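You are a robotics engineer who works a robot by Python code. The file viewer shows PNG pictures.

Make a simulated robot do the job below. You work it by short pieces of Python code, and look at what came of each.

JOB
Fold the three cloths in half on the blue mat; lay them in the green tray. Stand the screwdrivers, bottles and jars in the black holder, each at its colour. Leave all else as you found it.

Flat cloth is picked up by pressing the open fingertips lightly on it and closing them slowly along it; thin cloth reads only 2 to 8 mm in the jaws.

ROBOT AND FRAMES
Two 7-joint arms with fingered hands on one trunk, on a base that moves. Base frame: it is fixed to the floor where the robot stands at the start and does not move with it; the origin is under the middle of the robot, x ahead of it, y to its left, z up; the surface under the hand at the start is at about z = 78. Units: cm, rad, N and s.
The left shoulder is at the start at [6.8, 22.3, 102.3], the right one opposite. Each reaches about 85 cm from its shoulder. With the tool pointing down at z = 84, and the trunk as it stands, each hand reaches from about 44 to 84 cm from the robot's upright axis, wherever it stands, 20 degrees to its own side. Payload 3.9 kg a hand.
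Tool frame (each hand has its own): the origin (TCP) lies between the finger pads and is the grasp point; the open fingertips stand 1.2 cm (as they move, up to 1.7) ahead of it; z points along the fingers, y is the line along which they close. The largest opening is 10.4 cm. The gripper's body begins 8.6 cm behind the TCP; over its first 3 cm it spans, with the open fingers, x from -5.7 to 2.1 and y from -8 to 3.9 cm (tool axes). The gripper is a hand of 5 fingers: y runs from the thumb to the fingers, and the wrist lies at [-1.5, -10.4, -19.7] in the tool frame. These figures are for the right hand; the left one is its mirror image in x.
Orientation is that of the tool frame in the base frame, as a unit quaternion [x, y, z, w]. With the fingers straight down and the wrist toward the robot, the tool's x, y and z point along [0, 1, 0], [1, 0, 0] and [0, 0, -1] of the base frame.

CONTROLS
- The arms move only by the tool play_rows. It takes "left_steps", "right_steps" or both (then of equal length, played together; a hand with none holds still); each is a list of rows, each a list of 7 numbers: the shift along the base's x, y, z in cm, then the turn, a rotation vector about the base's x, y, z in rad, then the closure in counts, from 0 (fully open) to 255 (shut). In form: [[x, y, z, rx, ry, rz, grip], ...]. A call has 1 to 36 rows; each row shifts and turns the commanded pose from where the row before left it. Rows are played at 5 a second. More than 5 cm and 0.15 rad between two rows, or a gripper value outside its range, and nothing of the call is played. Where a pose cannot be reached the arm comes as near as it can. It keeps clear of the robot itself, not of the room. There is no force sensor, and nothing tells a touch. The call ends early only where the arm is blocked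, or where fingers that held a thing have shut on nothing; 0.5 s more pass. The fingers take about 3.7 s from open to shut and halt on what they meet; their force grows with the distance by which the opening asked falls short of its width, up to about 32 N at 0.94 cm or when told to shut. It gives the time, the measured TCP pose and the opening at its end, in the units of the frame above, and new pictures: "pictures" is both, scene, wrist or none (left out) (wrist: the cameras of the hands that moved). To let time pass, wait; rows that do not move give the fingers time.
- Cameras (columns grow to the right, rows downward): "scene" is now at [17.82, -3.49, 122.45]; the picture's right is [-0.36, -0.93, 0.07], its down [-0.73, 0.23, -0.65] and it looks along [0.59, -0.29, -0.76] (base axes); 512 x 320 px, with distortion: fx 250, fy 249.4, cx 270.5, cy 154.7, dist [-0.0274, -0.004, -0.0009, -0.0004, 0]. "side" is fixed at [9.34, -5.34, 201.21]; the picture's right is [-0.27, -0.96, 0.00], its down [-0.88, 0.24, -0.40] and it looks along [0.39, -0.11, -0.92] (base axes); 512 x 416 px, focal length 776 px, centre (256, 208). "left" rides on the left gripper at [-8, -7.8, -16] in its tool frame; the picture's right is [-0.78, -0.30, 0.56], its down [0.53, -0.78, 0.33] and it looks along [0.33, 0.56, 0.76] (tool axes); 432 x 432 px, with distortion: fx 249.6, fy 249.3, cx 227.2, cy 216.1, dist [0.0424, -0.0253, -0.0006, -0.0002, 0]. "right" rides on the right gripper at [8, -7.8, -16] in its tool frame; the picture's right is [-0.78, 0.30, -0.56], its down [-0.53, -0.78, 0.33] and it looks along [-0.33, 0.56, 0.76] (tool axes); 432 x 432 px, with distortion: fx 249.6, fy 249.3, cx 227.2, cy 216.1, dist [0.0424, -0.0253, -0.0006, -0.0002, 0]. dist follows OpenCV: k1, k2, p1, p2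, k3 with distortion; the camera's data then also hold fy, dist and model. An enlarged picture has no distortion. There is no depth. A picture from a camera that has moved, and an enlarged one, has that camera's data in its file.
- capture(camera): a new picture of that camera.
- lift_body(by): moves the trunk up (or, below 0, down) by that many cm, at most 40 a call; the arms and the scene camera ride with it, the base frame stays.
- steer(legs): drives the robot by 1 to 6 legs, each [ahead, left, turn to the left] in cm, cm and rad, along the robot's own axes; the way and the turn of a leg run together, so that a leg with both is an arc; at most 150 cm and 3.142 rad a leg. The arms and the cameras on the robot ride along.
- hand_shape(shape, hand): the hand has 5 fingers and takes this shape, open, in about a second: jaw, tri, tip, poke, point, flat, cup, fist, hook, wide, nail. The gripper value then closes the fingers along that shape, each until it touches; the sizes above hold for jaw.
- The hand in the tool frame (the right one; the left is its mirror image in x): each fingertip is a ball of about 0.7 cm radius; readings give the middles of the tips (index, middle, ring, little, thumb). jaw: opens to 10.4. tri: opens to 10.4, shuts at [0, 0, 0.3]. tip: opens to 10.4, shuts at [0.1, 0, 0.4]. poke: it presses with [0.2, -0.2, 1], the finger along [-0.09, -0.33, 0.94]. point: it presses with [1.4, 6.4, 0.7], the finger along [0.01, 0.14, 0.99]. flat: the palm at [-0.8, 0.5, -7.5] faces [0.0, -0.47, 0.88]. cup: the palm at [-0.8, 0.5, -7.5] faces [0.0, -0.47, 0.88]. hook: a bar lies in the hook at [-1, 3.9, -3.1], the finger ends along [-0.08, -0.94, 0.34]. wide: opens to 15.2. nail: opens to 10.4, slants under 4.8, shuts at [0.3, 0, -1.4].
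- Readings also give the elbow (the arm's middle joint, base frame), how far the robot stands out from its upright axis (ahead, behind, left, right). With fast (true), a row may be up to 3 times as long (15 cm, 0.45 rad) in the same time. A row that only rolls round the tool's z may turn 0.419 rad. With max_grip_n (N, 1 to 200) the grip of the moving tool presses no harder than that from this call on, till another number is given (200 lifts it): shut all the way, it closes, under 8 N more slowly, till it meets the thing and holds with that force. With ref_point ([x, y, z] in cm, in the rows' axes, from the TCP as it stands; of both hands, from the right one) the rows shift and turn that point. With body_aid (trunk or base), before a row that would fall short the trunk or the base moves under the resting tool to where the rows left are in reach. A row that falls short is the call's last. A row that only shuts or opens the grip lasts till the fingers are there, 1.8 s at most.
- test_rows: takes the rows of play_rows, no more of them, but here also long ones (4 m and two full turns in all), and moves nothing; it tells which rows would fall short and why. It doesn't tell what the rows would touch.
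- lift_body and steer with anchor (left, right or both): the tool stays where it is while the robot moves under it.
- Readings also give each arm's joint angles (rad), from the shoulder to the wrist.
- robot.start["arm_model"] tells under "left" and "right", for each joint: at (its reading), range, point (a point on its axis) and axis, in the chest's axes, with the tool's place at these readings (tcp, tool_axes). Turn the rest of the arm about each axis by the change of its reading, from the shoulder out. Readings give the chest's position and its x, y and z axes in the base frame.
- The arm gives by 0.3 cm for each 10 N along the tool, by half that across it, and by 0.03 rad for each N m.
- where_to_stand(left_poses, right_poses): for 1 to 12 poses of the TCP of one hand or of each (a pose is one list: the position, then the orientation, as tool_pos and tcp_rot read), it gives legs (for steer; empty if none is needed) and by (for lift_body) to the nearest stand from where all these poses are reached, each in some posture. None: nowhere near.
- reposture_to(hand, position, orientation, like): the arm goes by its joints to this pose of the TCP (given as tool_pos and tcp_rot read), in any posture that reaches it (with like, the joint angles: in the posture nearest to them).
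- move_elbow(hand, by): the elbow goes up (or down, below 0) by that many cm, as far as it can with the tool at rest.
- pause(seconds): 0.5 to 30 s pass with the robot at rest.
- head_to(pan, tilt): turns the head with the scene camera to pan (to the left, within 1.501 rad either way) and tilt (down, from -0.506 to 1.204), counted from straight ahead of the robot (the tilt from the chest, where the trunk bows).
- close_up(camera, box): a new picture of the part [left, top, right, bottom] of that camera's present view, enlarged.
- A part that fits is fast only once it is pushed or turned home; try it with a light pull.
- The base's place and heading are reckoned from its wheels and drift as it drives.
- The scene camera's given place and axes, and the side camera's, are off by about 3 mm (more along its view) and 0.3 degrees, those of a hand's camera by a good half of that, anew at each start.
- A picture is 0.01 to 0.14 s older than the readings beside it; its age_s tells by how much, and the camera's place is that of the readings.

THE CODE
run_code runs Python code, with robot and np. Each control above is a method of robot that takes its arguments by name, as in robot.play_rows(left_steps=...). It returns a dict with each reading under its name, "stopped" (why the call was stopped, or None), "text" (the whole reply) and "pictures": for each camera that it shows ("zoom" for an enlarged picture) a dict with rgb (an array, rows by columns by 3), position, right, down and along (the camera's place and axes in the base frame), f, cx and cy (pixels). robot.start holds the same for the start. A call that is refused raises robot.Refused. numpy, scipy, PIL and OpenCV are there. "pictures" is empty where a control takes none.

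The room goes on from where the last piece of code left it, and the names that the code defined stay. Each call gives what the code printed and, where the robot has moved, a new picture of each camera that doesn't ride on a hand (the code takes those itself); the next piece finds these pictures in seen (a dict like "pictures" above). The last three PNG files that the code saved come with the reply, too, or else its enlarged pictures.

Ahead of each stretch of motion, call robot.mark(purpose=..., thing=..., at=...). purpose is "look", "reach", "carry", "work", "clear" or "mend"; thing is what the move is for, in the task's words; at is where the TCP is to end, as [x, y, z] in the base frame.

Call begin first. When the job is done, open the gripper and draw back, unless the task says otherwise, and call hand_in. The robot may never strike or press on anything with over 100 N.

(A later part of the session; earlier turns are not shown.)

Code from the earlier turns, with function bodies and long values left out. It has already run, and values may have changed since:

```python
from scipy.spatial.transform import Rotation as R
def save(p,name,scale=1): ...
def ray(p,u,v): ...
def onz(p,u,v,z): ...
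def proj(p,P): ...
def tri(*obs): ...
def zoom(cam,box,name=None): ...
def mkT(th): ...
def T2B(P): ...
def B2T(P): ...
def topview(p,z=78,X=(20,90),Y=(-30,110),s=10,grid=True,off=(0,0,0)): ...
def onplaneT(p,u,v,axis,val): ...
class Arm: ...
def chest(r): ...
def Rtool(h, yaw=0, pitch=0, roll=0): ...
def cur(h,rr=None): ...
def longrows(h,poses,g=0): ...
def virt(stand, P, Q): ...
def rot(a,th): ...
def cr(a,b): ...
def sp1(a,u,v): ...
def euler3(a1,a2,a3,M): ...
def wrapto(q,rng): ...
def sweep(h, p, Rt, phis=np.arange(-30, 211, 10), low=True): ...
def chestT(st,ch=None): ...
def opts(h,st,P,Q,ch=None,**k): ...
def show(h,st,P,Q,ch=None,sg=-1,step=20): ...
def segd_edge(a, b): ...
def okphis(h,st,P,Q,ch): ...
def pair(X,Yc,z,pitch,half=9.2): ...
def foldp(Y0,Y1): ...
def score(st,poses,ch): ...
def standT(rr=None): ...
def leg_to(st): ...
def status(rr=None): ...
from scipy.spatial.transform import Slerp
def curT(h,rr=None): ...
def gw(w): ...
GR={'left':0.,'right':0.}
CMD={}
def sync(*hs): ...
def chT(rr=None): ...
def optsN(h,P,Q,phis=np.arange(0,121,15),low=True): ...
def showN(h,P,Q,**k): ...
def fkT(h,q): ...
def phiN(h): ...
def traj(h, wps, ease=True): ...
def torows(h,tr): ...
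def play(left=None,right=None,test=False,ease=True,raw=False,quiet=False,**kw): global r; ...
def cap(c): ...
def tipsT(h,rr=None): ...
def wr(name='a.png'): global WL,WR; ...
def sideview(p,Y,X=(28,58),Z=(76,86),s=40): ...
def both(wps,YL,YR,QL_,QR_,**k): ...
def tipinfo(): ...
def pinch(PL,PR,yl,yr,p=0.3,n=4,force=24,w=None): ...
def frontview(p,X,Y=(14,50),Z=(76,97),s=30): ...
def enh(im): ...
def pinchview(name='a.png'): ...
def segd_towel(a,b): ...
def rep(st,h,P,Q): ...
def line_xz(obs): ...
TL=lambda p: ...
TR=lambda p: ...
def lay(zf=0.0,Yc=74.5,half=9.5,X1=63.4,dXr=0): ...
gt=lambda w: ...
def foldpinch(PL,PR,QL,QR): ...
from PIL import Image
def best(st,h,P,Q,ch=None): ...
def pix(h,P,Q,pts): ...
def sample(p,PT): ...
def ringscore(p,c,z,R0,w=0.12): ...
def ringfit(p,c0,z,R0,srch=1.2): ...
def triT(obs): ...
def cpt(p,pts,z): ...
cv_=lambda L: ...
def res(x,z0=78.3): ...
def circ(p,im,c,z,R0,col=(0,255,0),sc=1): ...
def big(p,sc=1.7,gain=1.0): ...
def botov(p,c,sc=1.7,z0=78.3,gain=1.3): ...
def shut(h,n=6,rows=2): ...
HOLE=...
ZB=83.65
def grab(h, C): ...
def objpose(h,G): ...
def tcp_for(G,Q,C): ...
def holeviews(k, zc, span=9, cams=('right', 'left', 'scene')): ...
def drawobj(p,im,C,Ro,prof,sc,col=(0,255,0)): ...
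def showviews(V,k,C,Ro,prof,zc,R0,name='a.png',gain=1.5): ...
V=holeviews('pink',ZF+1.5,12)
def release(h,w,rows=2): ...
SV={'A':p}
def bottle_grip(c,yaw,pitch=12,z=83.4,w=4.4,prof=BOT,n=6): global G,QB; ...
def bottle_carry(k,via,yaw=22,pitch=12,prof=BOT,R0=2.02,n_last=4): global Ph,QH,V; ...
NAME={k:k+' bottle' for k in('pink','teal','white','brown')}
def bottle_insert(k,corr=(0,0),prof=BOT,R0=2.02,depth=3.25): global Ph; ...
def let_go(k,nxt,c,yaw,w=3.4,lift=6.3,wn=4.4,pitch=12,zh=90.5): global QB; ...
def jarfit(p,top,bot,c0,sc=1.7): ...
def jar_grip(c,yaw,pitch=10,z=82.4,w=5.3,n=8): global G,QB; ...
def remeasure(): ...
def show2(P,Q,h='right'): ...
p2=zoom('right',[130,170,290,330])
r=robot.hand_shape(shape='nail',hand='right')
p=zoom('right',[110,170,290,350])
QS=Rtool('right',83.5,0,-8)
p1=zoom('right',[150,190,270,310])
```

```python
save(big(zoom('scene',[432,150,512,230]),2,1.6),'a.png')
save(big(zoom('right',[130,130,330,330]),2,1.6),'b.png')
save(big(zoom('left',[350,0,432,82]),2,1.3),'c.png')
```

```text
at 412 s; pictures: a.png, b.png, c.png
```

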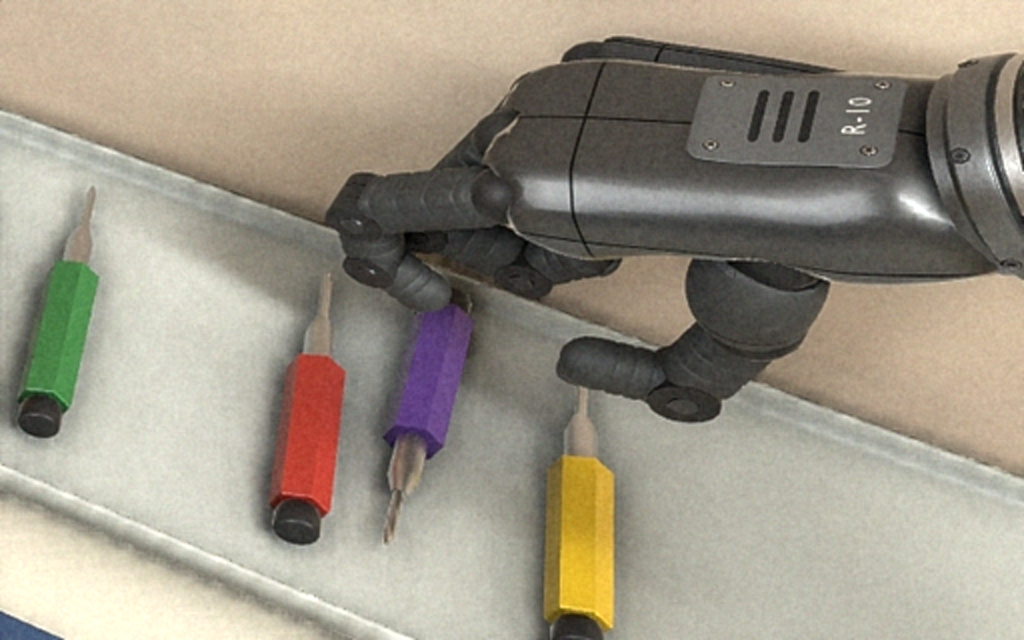

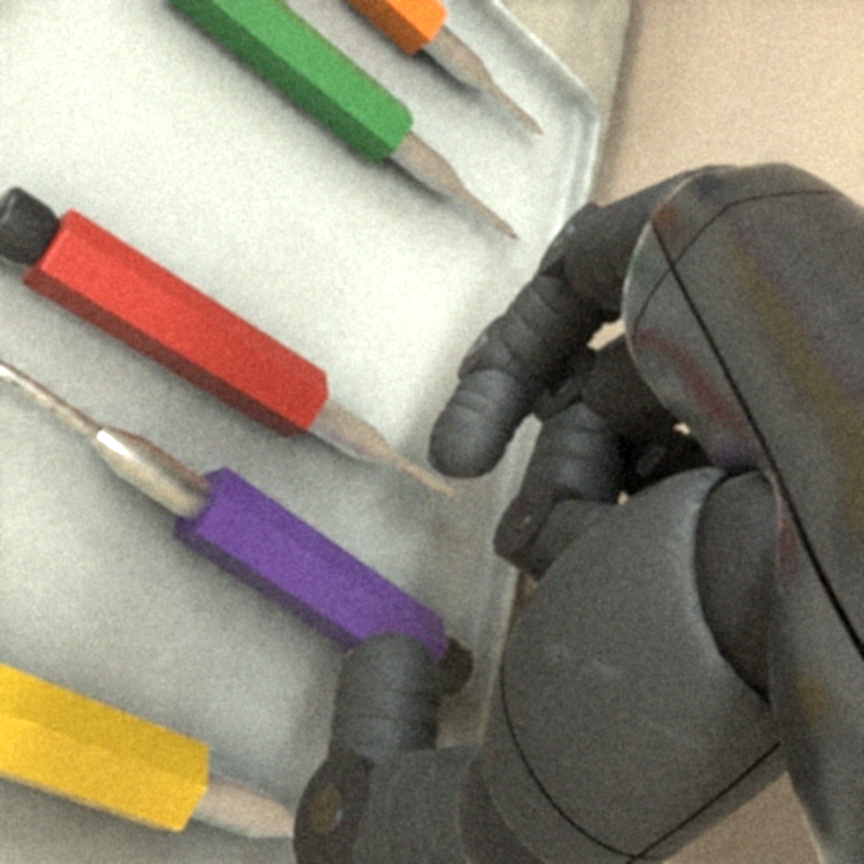

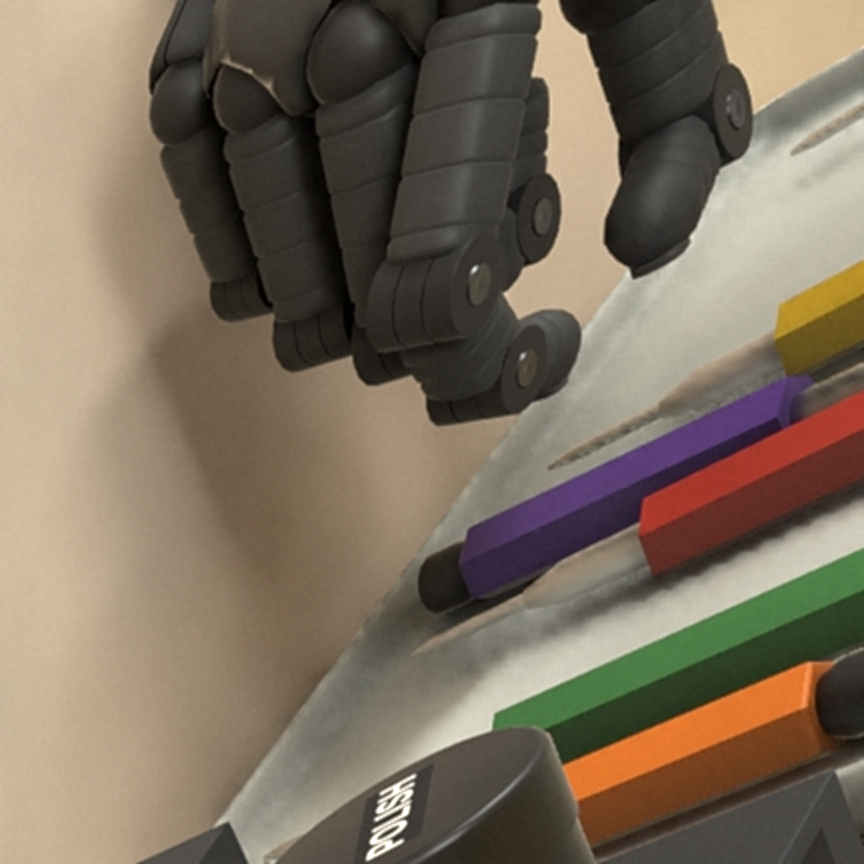

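```python
zs=zoom('scene',[432,150,512,230]);zr=zoom('right',[130,130,330,330]);zl=zoom('left',[350,0,432,82])
P,Q=curT('right')
def tt(*o):
    X,e=tri(*[(p,u/2,v/2) for p,u,v in o]);X=B2T(X);return X.round(2),Q.inv().apply(X-P).round(2),np.round(e,2)
print('thumbIP',tt((zs,685,403),(zr,323,808),(zl,733,108)),tt((zr,323,808),(zl,733,108)))
print('idxDIP',tt((zs,368,272),(zl,527,368)))
print('idxPIP',tt((zs,358,226),(zl,478,284)))
print('idxtip',tt((zs,430,290),(zr,466,440),(zl,548,345)))
print('thtip',tt((zs,582,362),(zr,388,675),(zl,650,225)))
print('redtip',tt((zs,328,273),(zr,456,497),(zl,414,653)),tt((zr,456,497),(zl,414,653)))
print('greentip',tt((zs,92,187),(zr,517,237)))
print(r['right_fingertips'])
```

```text
thumbIP (array([69.62,  4.44, 83.51]), array([ 0.8 , -4.  , -2.02]), array([0.73, 0.47, 0.42])) (array([69.44,  3.94, 83.5 ]), array([ 0.92, -4.52, -2.03]), array([0.1, 0.1]))
idxDIP (array([70.05, 13.58, 83.67]), array([ 1.33,  5.13, -2.27]), array([0.34, 0.34]))
idxPIP (array([69.72, 14.79, 85.69]), array([ 1.49,  6.29, -4.33]), array([0.3, 0.3]))
idxtip (array([70.96, 11.08, 82.97]), array([ 0.26,  2.74, -1.41]), array([0.63, 0.35, 0.5 ]))
thtip (array([70.56,  6.71, 82.85]), array([ 0.21, -1.64, -1.28]), array([0.69, 0.45, 0.46]))
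redtip (array([74.3 , 12.3 , 79.04]), array([-2.31,  4.32,  2.95]), array([0.64, 0.38, 0.43])) (array([74.12, 11.83, 79.02]), array([-2.19,  3.83,  2.94]), array([0.1, 0.1]))
greentip (array([74.99, 20.2 , 78.51]), array([-2.07, 12.25,  3.44]), array([0.21, 0.21]))
[[0.15, 2.25, -1.4], [-0.89, -0.41, -4.7], [-2.6, -0.73, -5.62], [-3.56, -0.8, -6.18], [0.22, -2.6, -1.52]]
at 412 s; pictures: 786_zoom.png, 787_zoom.png, 788_zoom.png
```

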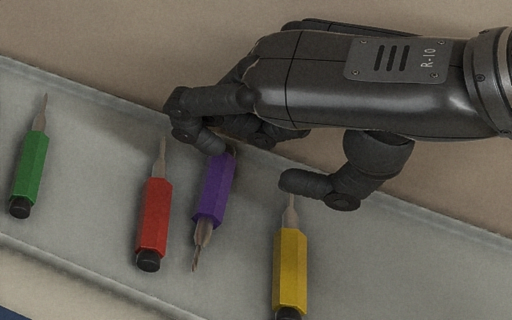

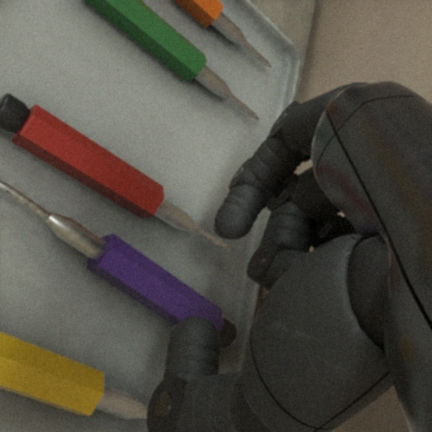

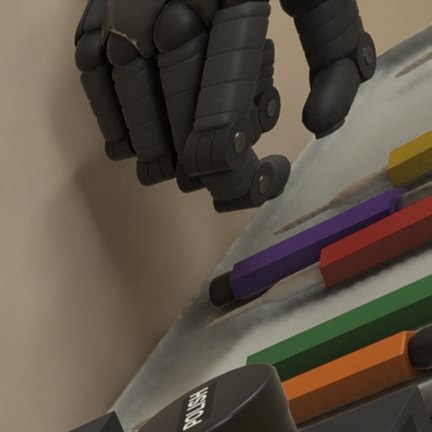

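```python
r=robot.hand_shape(shape='tip',hand='right');sync('right');GR['right']=0
QS=Rtool('right',83.5,0,-16)
play(right=[(11,[71.2,8.38,81.6],QS,gt(2.3)),(3,None,None,gt(2.3))],ease=False)
play(right=[(4,[71.25,8.38,79.6],QS,gt(2.3))]);tipinfo()
p0=zoom('right',[160,200,280,320])
shut('right',3.5,rows=4)
p1=zoom('right',[160,200,280,320])
play(right=[(2,[71.25,8.38,80.6],QS,255)]);tipinfo()
p2=zoom('right',[160,200,280,320])
Image.fromarray(np.hstack([big(p_,1.45,1.6) for p_ in(p0,p1,p2)])).save('a.png')
save(big(zoom('left',[360,0,432,72]),2,1.3),'c.png')
```

```text
right T [71.22  8.31 81.6 ] err [ 0.02 -0.07  0.  ] rerr [ 0.1 -0.1  0. ] w 2.51 elb [ 39. -15. 106.] phi 84
right T [71.28  8.37 79.65] err [ 0.03 -0.01  0.05] rerr [ 0.2 -0.  -0.1] w 2.31 elb [ 39. -15. 105.] phi 86
left [[-0.14, 0.91, 0.33], [0.9, -0.41, -4.67], [0.04, -0.97, 0.35]] zb [88.89 92.55 87.83]
right [[-0.04, 1.92, 0.41], [-0.96, -0.56, -4.68], [0.07, -2.1, 0.27]] zb [78.58 83.71 78.56]
right T [71.26  8.35 79.68] err [ 0.01 -0.03  0.08] rerr [ 0.1 -0.1  0. ] w 0.96 elb [ 39. -15. 105.] phi 86
tips [[0.18, 1.09, 0.39], [-0.83, -0.34, -5.41], [0.02, -1.54, 0.28]]
right T [71.27  8.34 80.58] err [ 0.02 -0.04 -0.02] rerr [ 0.1 -0.1  0. ] w 0.96 elb [ 39. -15. 105.] phi 84
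left [[-0.14, 0.91, 0.33], [0.9, -0.41, -4.67], [0.04, -0.97, 0.35]] zb [88.9  92.56 87.84]
right [[0.18, 1.09, 0.39], [-0.83, -0.34, -5.41], [0.02, -1.54, 0.28]] zb [79.46 85.31 79.5 ]
at 421 s; pictures: scene, side, a.png, c.png
```

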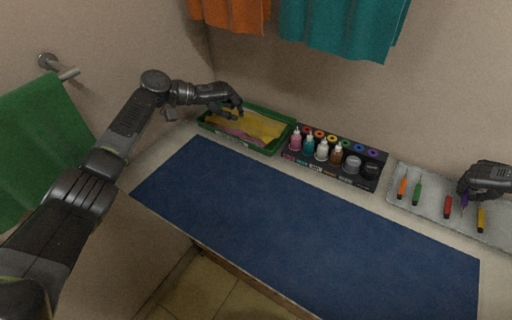

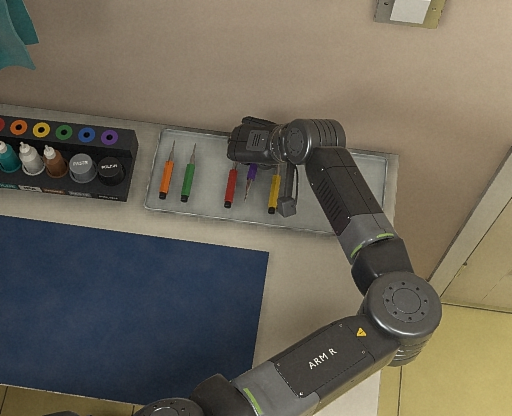

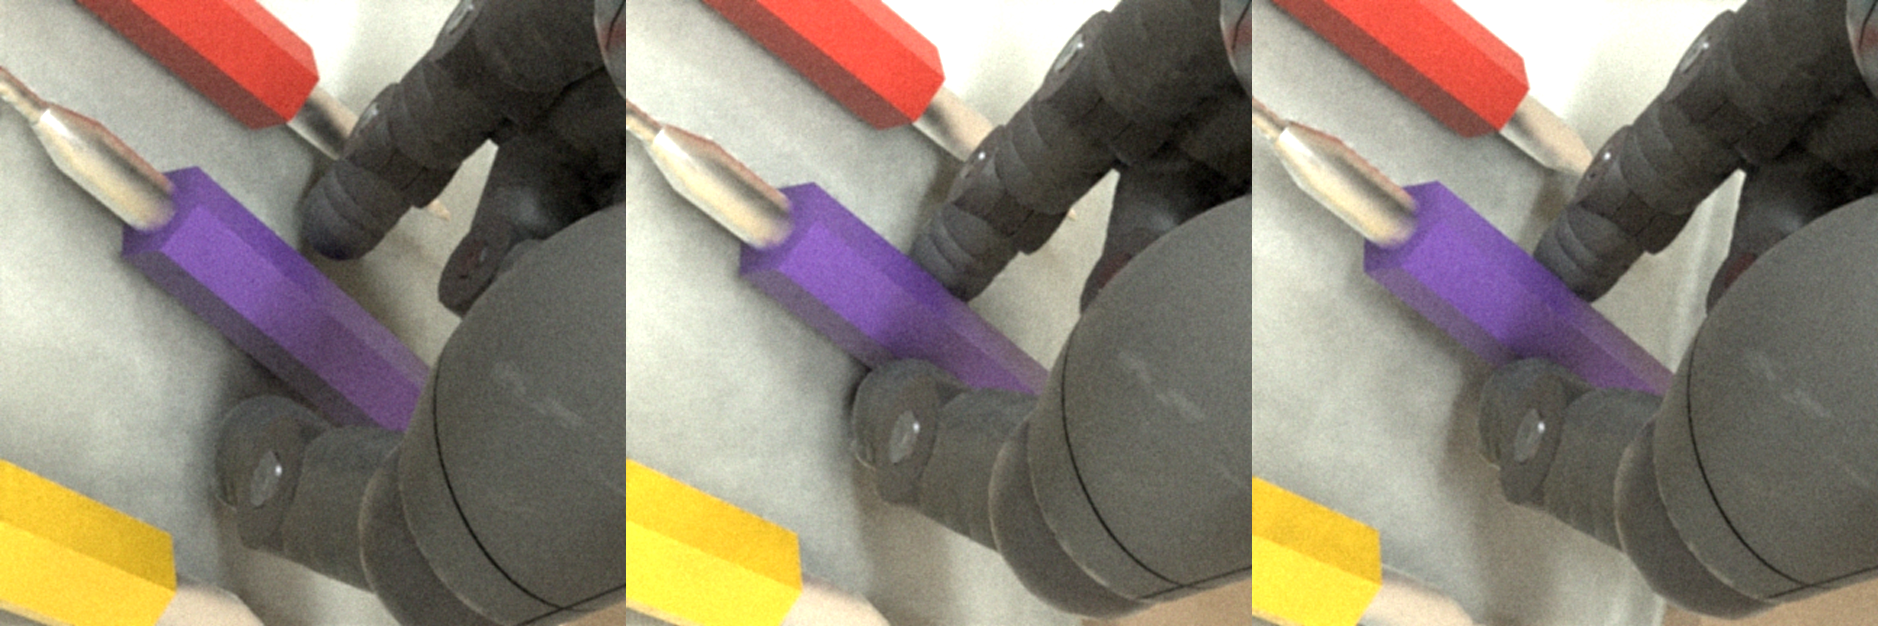

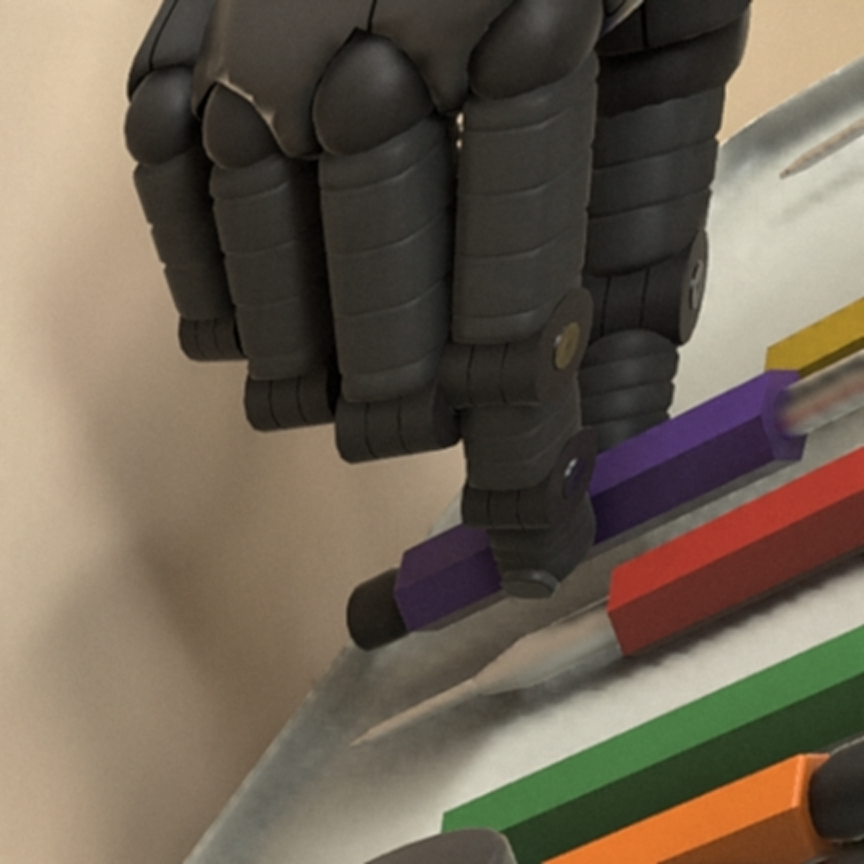

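```python
robot.mark(purpose="carry",thing="purple screwdriver",at=list(T2B([67.6,-3.5,79.7])))
QP=Rtool('right',-48,0,-16)
play(right=[(3,[71.0,7.8,82.2],Rtool('right',80,0,-16),255),(9,[69,2,82.6],Rtool('right',18,0,-16),255),(10,[67.6,-3.4,81.4],QP,255)])
tipinfo()
p=zoom('right',[120,160,320,360]);save(big(p,1.7,1.5),'a.png')
```

```text
right T [67.68 -3.44 81.39] err [ 0.08 -0.04 -0.01] rerr [-0.2 -0.2 -0.3] w 1.12 elb [ 41. -13. 104.] phi 80
left [[-0.14, 0.91, 0.33], [0.9, -0.41, -4.67], [0.04, -0.97, 0.35]] zb [88.87 92.53 87.81]
right [[0.18, 1.09, 0.39], [-0.83, -0.34, -5.41], [0.0, -1.37, 0.25]] zb [80.27 86.12 80.34]
at 426 s; pictures: scene, side, a.png
```

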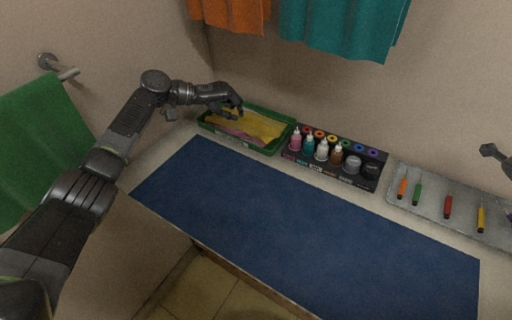

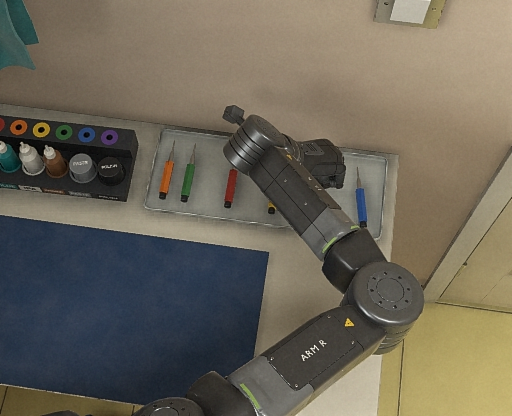

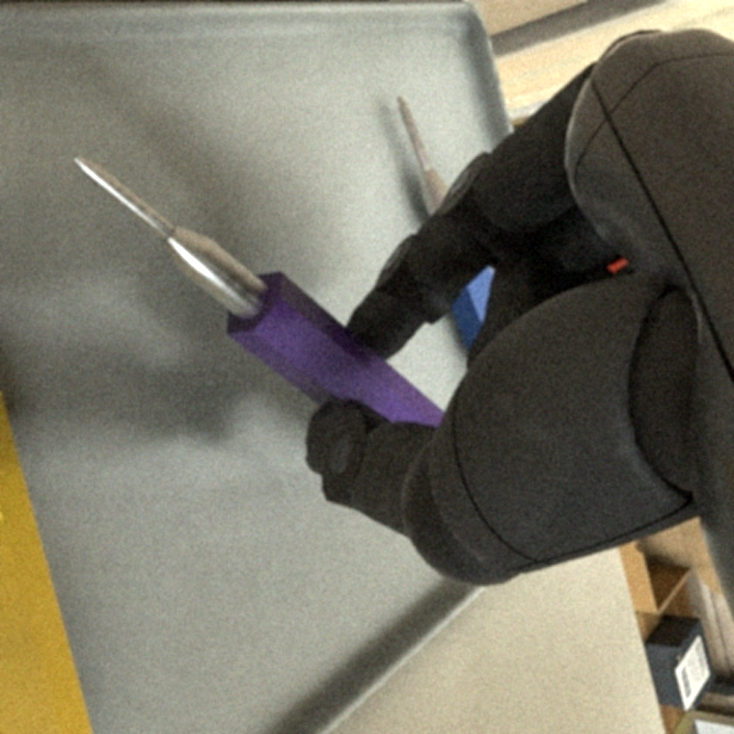

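```python
play(right=[(3,[67.6,-3.5,79.7],QP,255)])
robot.mark(purpose="clear",thing="purple screwdriver",at=list(T2B([67.4,-3.2,83])))
release('right',gt(2.6))
play(right=[(3,[67.5,-3.4,82.8],QP,gt(2.6))],quiet=True)
SV['F']=zoom('right',[110,150,330,370])
robot.mark(purpose="reach",thing="red screwdriver",at=list(T2B([66.35,11.7,79.5])))
QS=Rtool('right',90,0,-45)
play(right=[(10,[66.5,5,85],Rtool('right',22,0,-26),gt(2.6)),(11,[66.0,11.7,82.5],QS,gt(2.6))])
tipinfo()
p=zoom('right',[110,170,290,350]);save(big(p,1.7,1.3),'a.png');SV['G']=p
Image.fromarray(np.hstack([topview(p,79.1,X=(60,77),Y=(2,16),s=45),topview(SV['F'],79.1,X=(60,77),Y=(-12,4),s=45)])).save('b.png')
```

```text
right T [67.64 -3.52 79.68] err [ 0.04 -0.02 -0.02] rerr [-0.3 -0.1 -0.2] w 1.12 elb [ 41. -12. 104.] phi 82
right T [67.65 -3.53 79.71] err [ 0.05 -0.03  0.01] rerr [-0.3 -0.1 -0.2] w 2.77 elb [ 41. -13. 104.] phi 82
right T [66.14 11.73 82.47] err [ 0.14  0.03 -0.03] rerr [ 0.2  0.3 -0.1] w 2.77 elb [ 34. -19. 110.] phi 102
left [[-0.14, 0.91, 0.33], [0.9, -0.41, -4.67], [0.04, -0.97, 0.35]] zb [88.87 92.53 87.81]
right [[0.01, 2.06, 0.41], [-0.82, -0.39, -4.8], [0.03, -2.26, 0.25]] zb [81.48 85.75 81.46]
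at 434 s; pictures: scene, side, a.png, b.png
```

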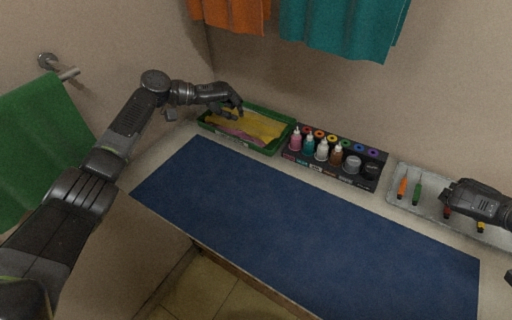

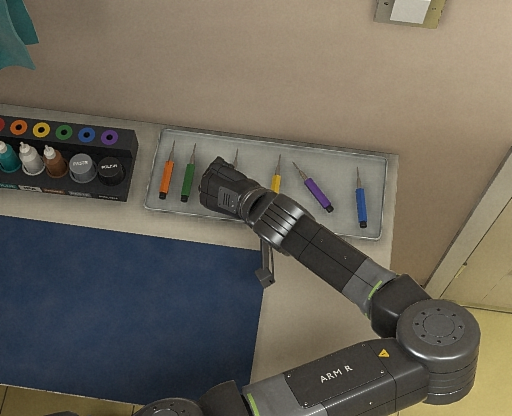

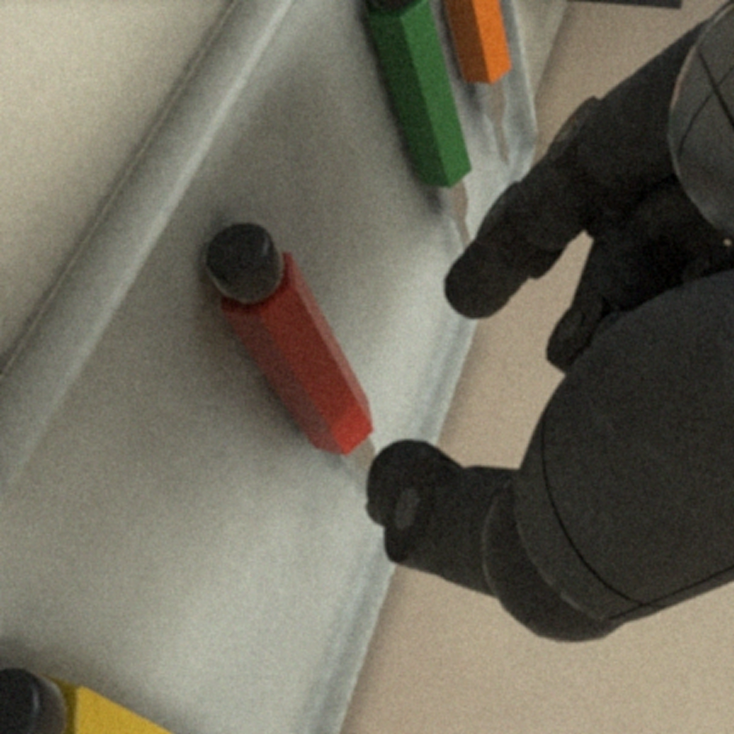

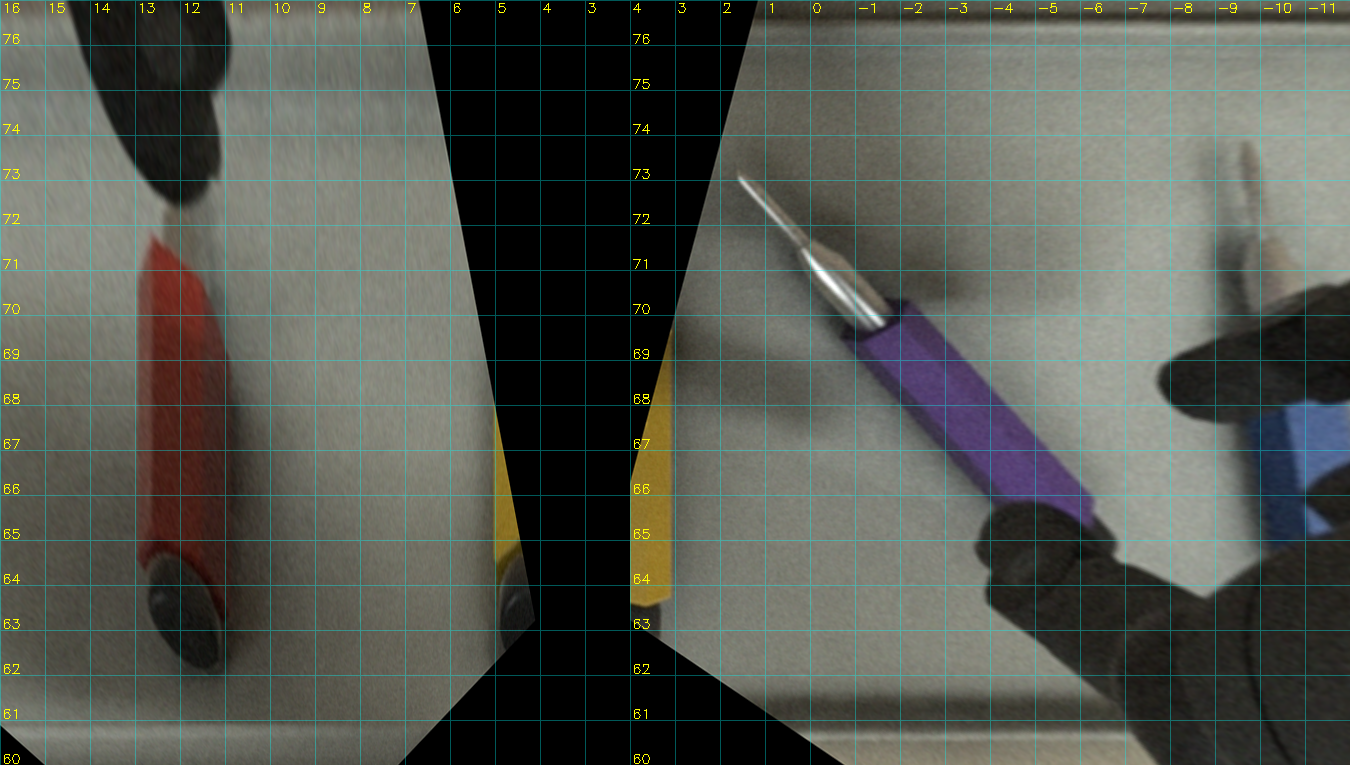

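```python
def sd_grip(P,Q,w=2.4,n=3.5,zc=79.5):
    global r
    P=np.array([P[0],P[1],zc])
    play(right=[(4,P,Q,gt(w))]);tipinfo()
    p0=zoom('right',[160,200,280,320])
    shut('right',n,rows=4)
    p1=zoom('right',[160,200,280,320])
    play(right=[(2,P+[0,0,1.4],Q,255)]);print(np.array(r['right_fingertips'])[[0,4]].tolist())
    p2=zoom('right',[160,200,280,320])
    Image.fromarray(np.hstack([big(p_,1.45,1.6) for p_ in(p0,p1,p2)])).save('a.png')
sd_grip([66.45,11.72],QS)
save(big(zoom('left',[360,0,432,72]),2,1.3),'c.png')
```

```text
right T [66.58 11.69 79.54] err [ 0.13 -0.03  0.04] rerr [ 0.3  0.3 -0.1] w 2.34 elb [ 35. -18. 109.] phi 104
left [[-0.14, 0.91, 0.33], [0.9, -0.41, -4.67], [0.04, -0.97, 0.35]] zb [88.88 92.54 87.82]
right [[-0.01, 1.95, 0.47], [-0.79, -0.44, -4.68], [0.02, -2.13, 0.37]] zb [78.52 82.72 78.45]
right T [66.52 11.71 79.55] err [ 0.07 -0.01  0.05] rerr [ 0.3  0.3 -0.1] w 0.49 elb [ 35. -18. 109.] phi 104
tips [[0.09, 1.14, 0.4], [-0.8, -0.36, -5.15], [-0.01, -1.35, 0.39]]
right T [66.5  11.62 80.89] err [ 0.05 -0.1  -0.01] rerr [ 0.3  0.3 -0.1] w 0.46 elb [ 35. -19. 110.] phi 102
[[0.09, 1.14, 0.4], [-0.01, -1.35, 0.39]]
at 438 s; pictures: scene, side, a.png, c.png
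```

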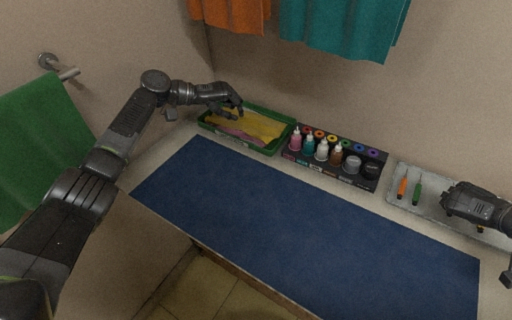

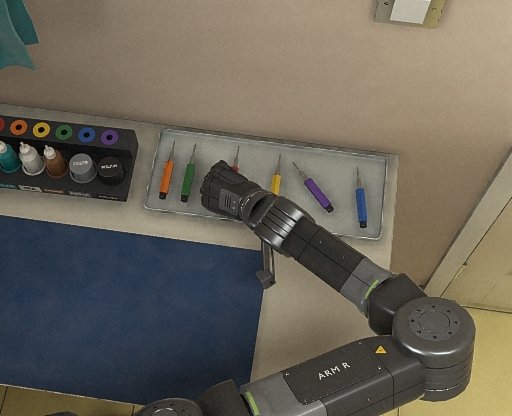

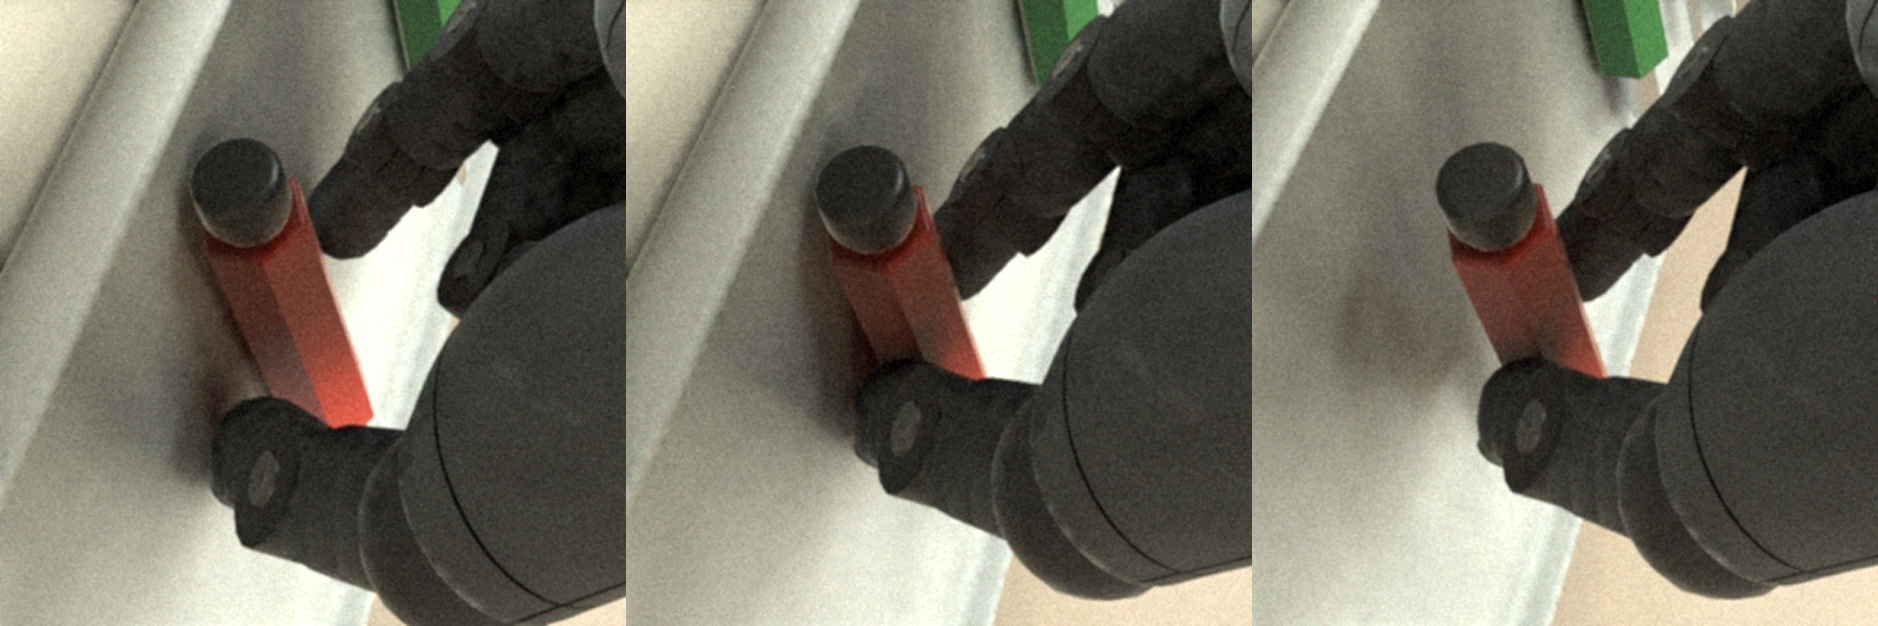

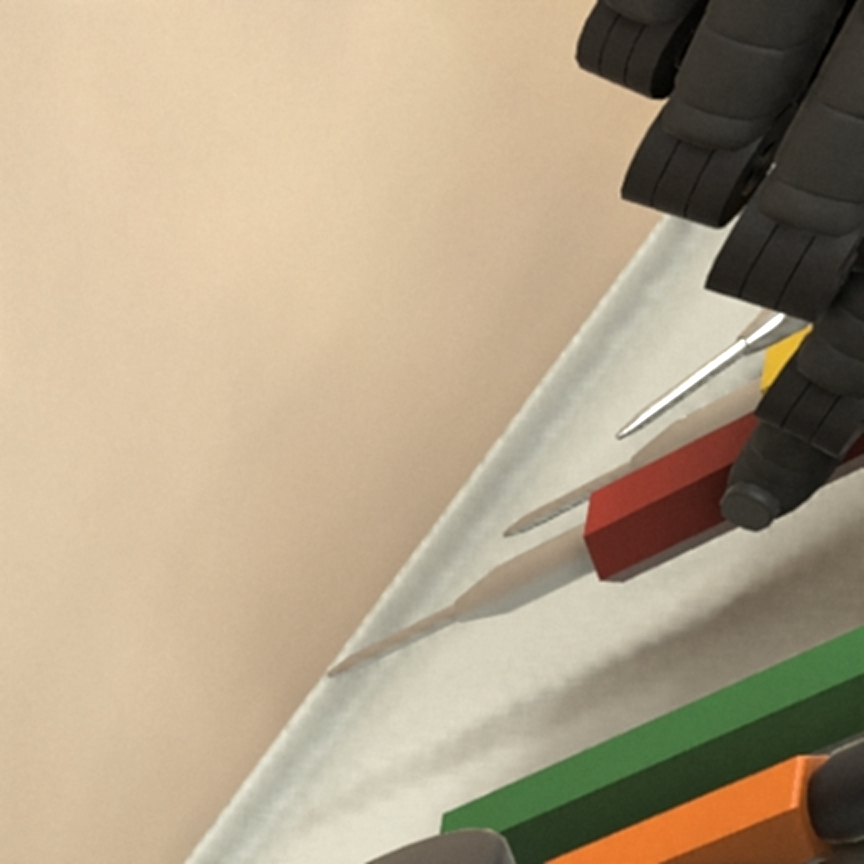

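```python
SDP=[(0,0.06),(2.1,0.17),(4.15,0.75),(10.4,0.75),(11.5,0.57)]
def sd_frame(tip,d):
    # frame at the tip, z toward the cap
    z=-np.array(d,float)/np.linalg.norm(d);P,Q=curT('right');y=Q.apply([0,1,0]);y=y-z*(y@z);y/=np.linalg.norm(y)
    return Q.inv().apply(np.array(tip,float)-P),Q.inv()*R.from_matrix(np.stack([np.cross(y,z),y,z],1))
G=sd_frame([74.3,11.82,80.4],[1,0,0]);print(G[0],G[1].apply([0,0,-1]))
def sd_pose(G,yaw): return R.from_euler('z',yaw-90,degrees=True)*G[1].inv()
QH=sd_pose(G,-4);print((QH*Rtool('right',-4,0,45).inv()).magnitude())
HP=np.array([[-5.8,4,-9],[-5,4,-4.5],[0,4.5,-4],[2.4,4,-9],[0,-6,-5],[8,-7.8,-16],[-1.5,-10.4,-19.7]])
def sd_path(k,G,yaw=-4,zt=1.2):
    QH=sd_pose(G,yaw);Ph=tcp_for(G,QH,[*HOLE[k],ZB+zt]);P0,Q0=CMD['right']
    S=Slerp([0,1],R.concatenate([Q0,QH]));ang=(QH*Q0.inv()).magnitude();n=int(np.ceil(ang/0.125/2));dy=Ph[1]-P0[1]
    Ya=P0[1]+0.33*dy;Yb=Ph[1]-min(0.25*dy,7)
    return QH,Ph,[(3,P0+[-0.2,0.3,3.2],S(0.06),255),(n,[66.8,min(Ya,25),91.3],S(0.53),255),(n,[Ph[0]-0.7,Yb,Ph[2]+0.8],QH,255),(3,Ph+[0,-1.2,0.4],QH,255),(2,Ph,QH,255)]
QH,Ph,wp=sd_path('red',G)
for P_,Q_,g_ in traj('right',wp)[::2]:
    pts=P_+Q_.apply(HP);print(P_.round(1),'tip',(P_+Q_.apply(G[0])).round(1),'maxX %.1f'%pts[:5,0].max(),'cam',pts[5].round(0),'W',pts[6].round(0))
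play(right=wp,test=True);pass
```

```text
[-5.19  0.21  5.84] [-0.71  0.    0.7 ]
0.004924042352751343
[66.4 11.8 81.5] tip [74.2 11.8 80.9] maxX 67.0 cam [49.  4. 87.] W [54.  1. 97.]
[66.2 12.  84.1] tip [74.  11.7 83.1] maxX 67.4 cam [49.  5. 90.] W [54.  1. 99.]
[66.3 13.2 86. ] tip [73.7 12.1 84. ] maxX 68.6 cam [49.  8. 94.] W [ 54.   2. 101.]
[66.4 15.9 87.9] tip [73.3 14.1 84.8] maxX 69.8 cam [50. 11. 97.] W [ 55.   4. 103.]
[66.5 19.4 89.6] tip [72.8 17.2 85.4] maxX 70.8 cam [ 50.  16. 100.] W [ 55.   7. 105.]
[66.7 23.2 90.9] tip [72.1 20.9 85.6] maxX 71.6 cam [ 52.  20. 103.] W [ 56.  11. 106.]
[67.  26.9 91.7] tip [71.3 24.8 85.6] maxX 72.2 cam [ 53.  24. 105.] W [ 56.  14. 106.]
[67.6 31.4 92.3] tip [70.9 29.6 85.5] maxX 72.8 cam [ 55.  29. 107.] W [ 57.  18. 107.]
[68.4 36.4 92.9] tip [70.6 35.2 85.5] maxX 73.3 cam [ 57.  33. 109.] W [ 57.  23. 107.]
[69.2 41.5 93.3] tip [70.4 41.  85.6] maxX 73.6 cam [ 60.  37. 110.] W [ 58.  27. 107.]
[69.9 46.  93.4] tip [70.1 46.5 85.6] maxX 74.2 cam [ 62.  41. 110.] W [ 58.  32. 106.]
[70.4 50.4 93.2] tip [70.7 50.8 85.4] maxX 74.7 cam [ 62.  45. 110.] W [ 59.  36. 106.]
[70.6 52.6 92.8] tip [70.8 53.1 85. ] maxX 74.9 cam [ 62.  47. 110.] W [ 59.  38. 106.]
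TEST ok
at 438 s; pictures: scene, side
```

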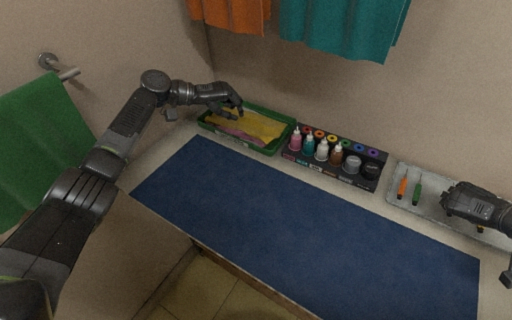

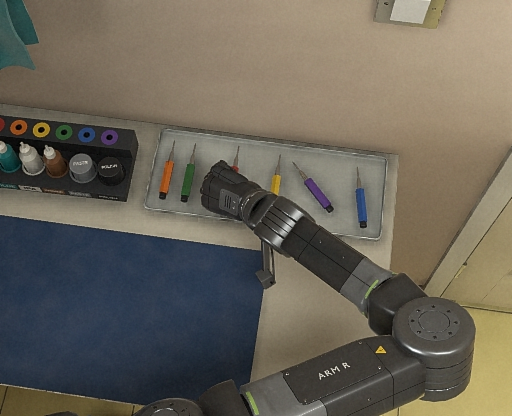

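```python
robot.mark(purpose="carry",thing=NAME['red'],at=list(T2B(Ph-[0,0,5])))
play(right=wp)
def sdviews(k,name='a.png',cams=('scene','left','right')):
    global V
    V=holeviews(k,ZB+5.0,15,cams);C,Ro=objpose('right',G);print('tip',C.round(2),'hole',np.round(HOLE[k],2),np.array(r['right_fingertips'])[[0,4]].tolist())
    showviews(V,k,C,Ro,SDP,ZB,1.47,name)
sdviews('red')
```

```text
right T [70.6  52.96 92.66] err [ 0.03 -0.04  0.01] rerr [-0.1  0.1 -0.4] w 0.59 elb [48. 11. 99.] phi 60
tip [70.82 53.42 84.86] hole [70.8  53.48] [[0.09, 1.14, 0.4], [-0.01, -1.35, 0.39]]
at 444 s; pictures: scene, side, a.png
```

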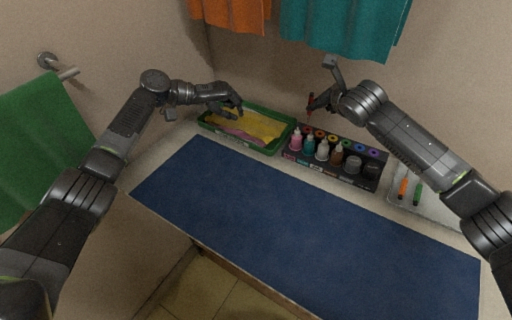

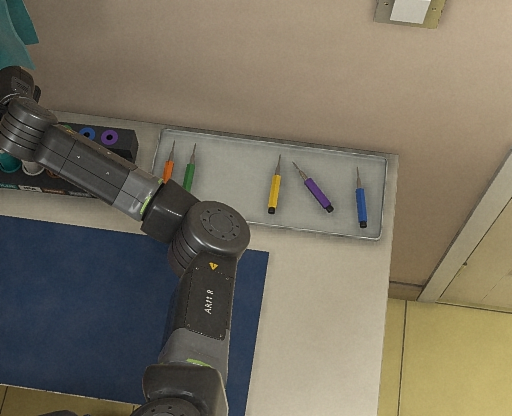

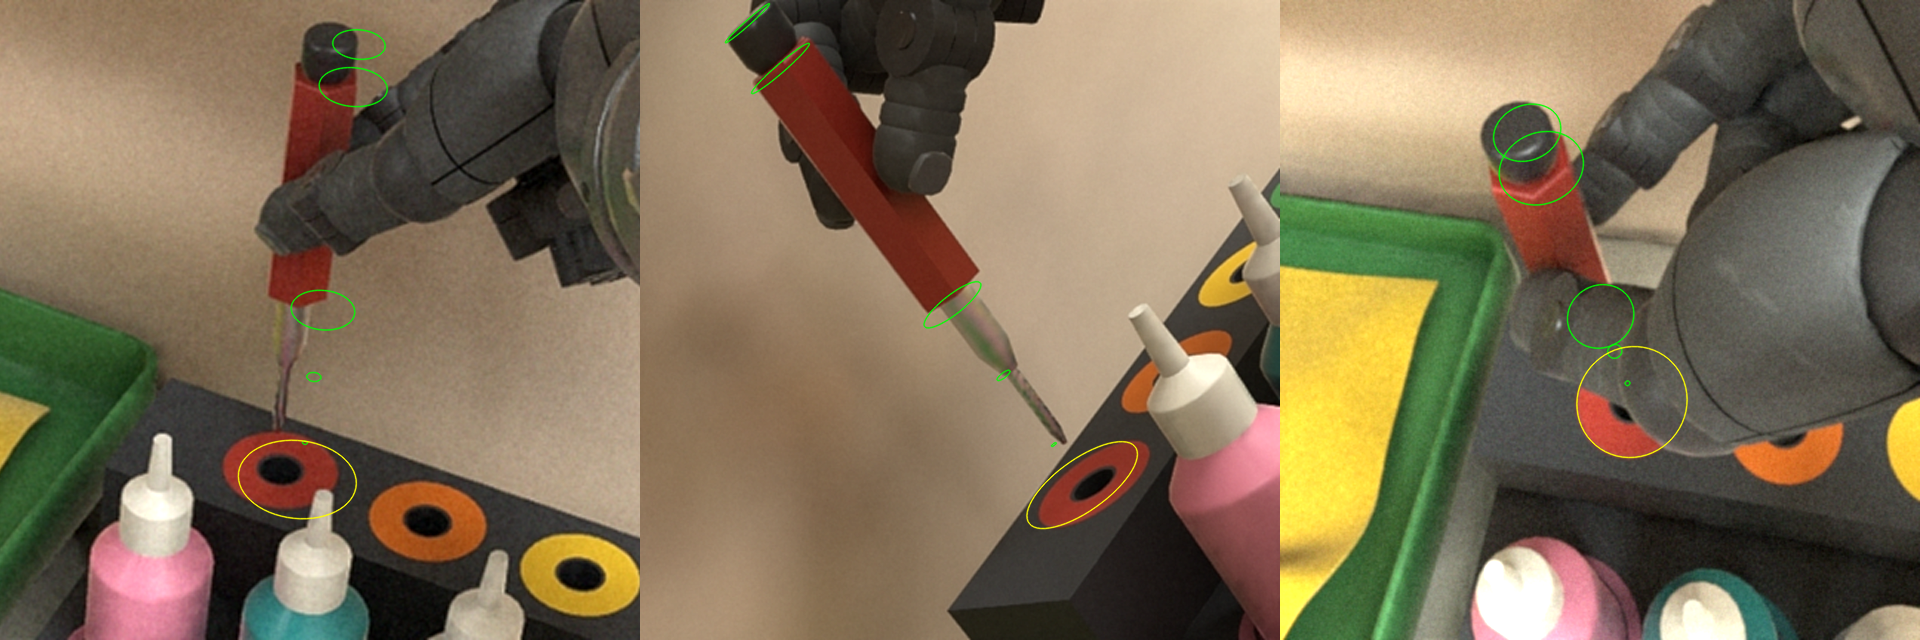

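```python
def sp(u,v): return (V[0],(u+192+0.5)/2-0.5,(v+0.5)/2-0.5)
def lp(u,v): s=640/432;return (V[1],(u-640+0.5)/s-0.5,(v+0.5)/s-0.5)
def rel(ts,tl,hs,hl,cs=None,cl=None):
    T_,e1=tri(sp(*ts),lp(*tl));H_,e2=tri(sp(*hs),lp(*hl));T_=B2T(T_);H_=B2T(H_)
    print('tip',T_.round(2),'hole',H_.round(2),'tip-hole',(T_-H_).round(2),np.round(e1+e2,2))
    if cs: C_,e=tri(sp(*cs),lp(*cl));d=B2T(C_)-T_;print('axis',d.round(2),'tilt deg',np.degrees(d[:2]/d[2]).round(1))
    return T_-H_
d=rel((277,432),(1064,443),(281,470),(1094,483),(330,35),(748,23))
```

```text
tip [70.09 53.89 85.27] hole [70.27 53.73 83.94] tip-hole [-0.18  0.16  1.33] [0.2  0.2  0.22 0.22]
axis [ 0.28  0.02 11.25] tilt deg [1.4 0.1]
at 444 s; pictures: none, as the robot has not moved
```

```python
def sd_insert(k,d,dx=0.0):
    global Ph
    Ph=Ph-[d[0]-dx,d[1],0];dz=d[2]
    play(right=[(2,Ph-[0,0,dz-0.4],QH,255),(5,Ph-[0,0,dz+3.85],QH,255)])
    sdviews(k)
sd_insert('red',d,-0.05)
```

```text
right T [70.8  52.8  87.47] err [ 0.1  -0.05  0.  ] rerr [-0.1  0.1 -0.4] w 0.49 elb [47. 11. 97.] phi 60
tip [71.02 53.26 79.67] hole [70.8  53.48] [[0.07, 1.11, 0.45], [-0.01, -1.35, 0.39]]
at 446 s; pictures: scene, side, a.png
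```

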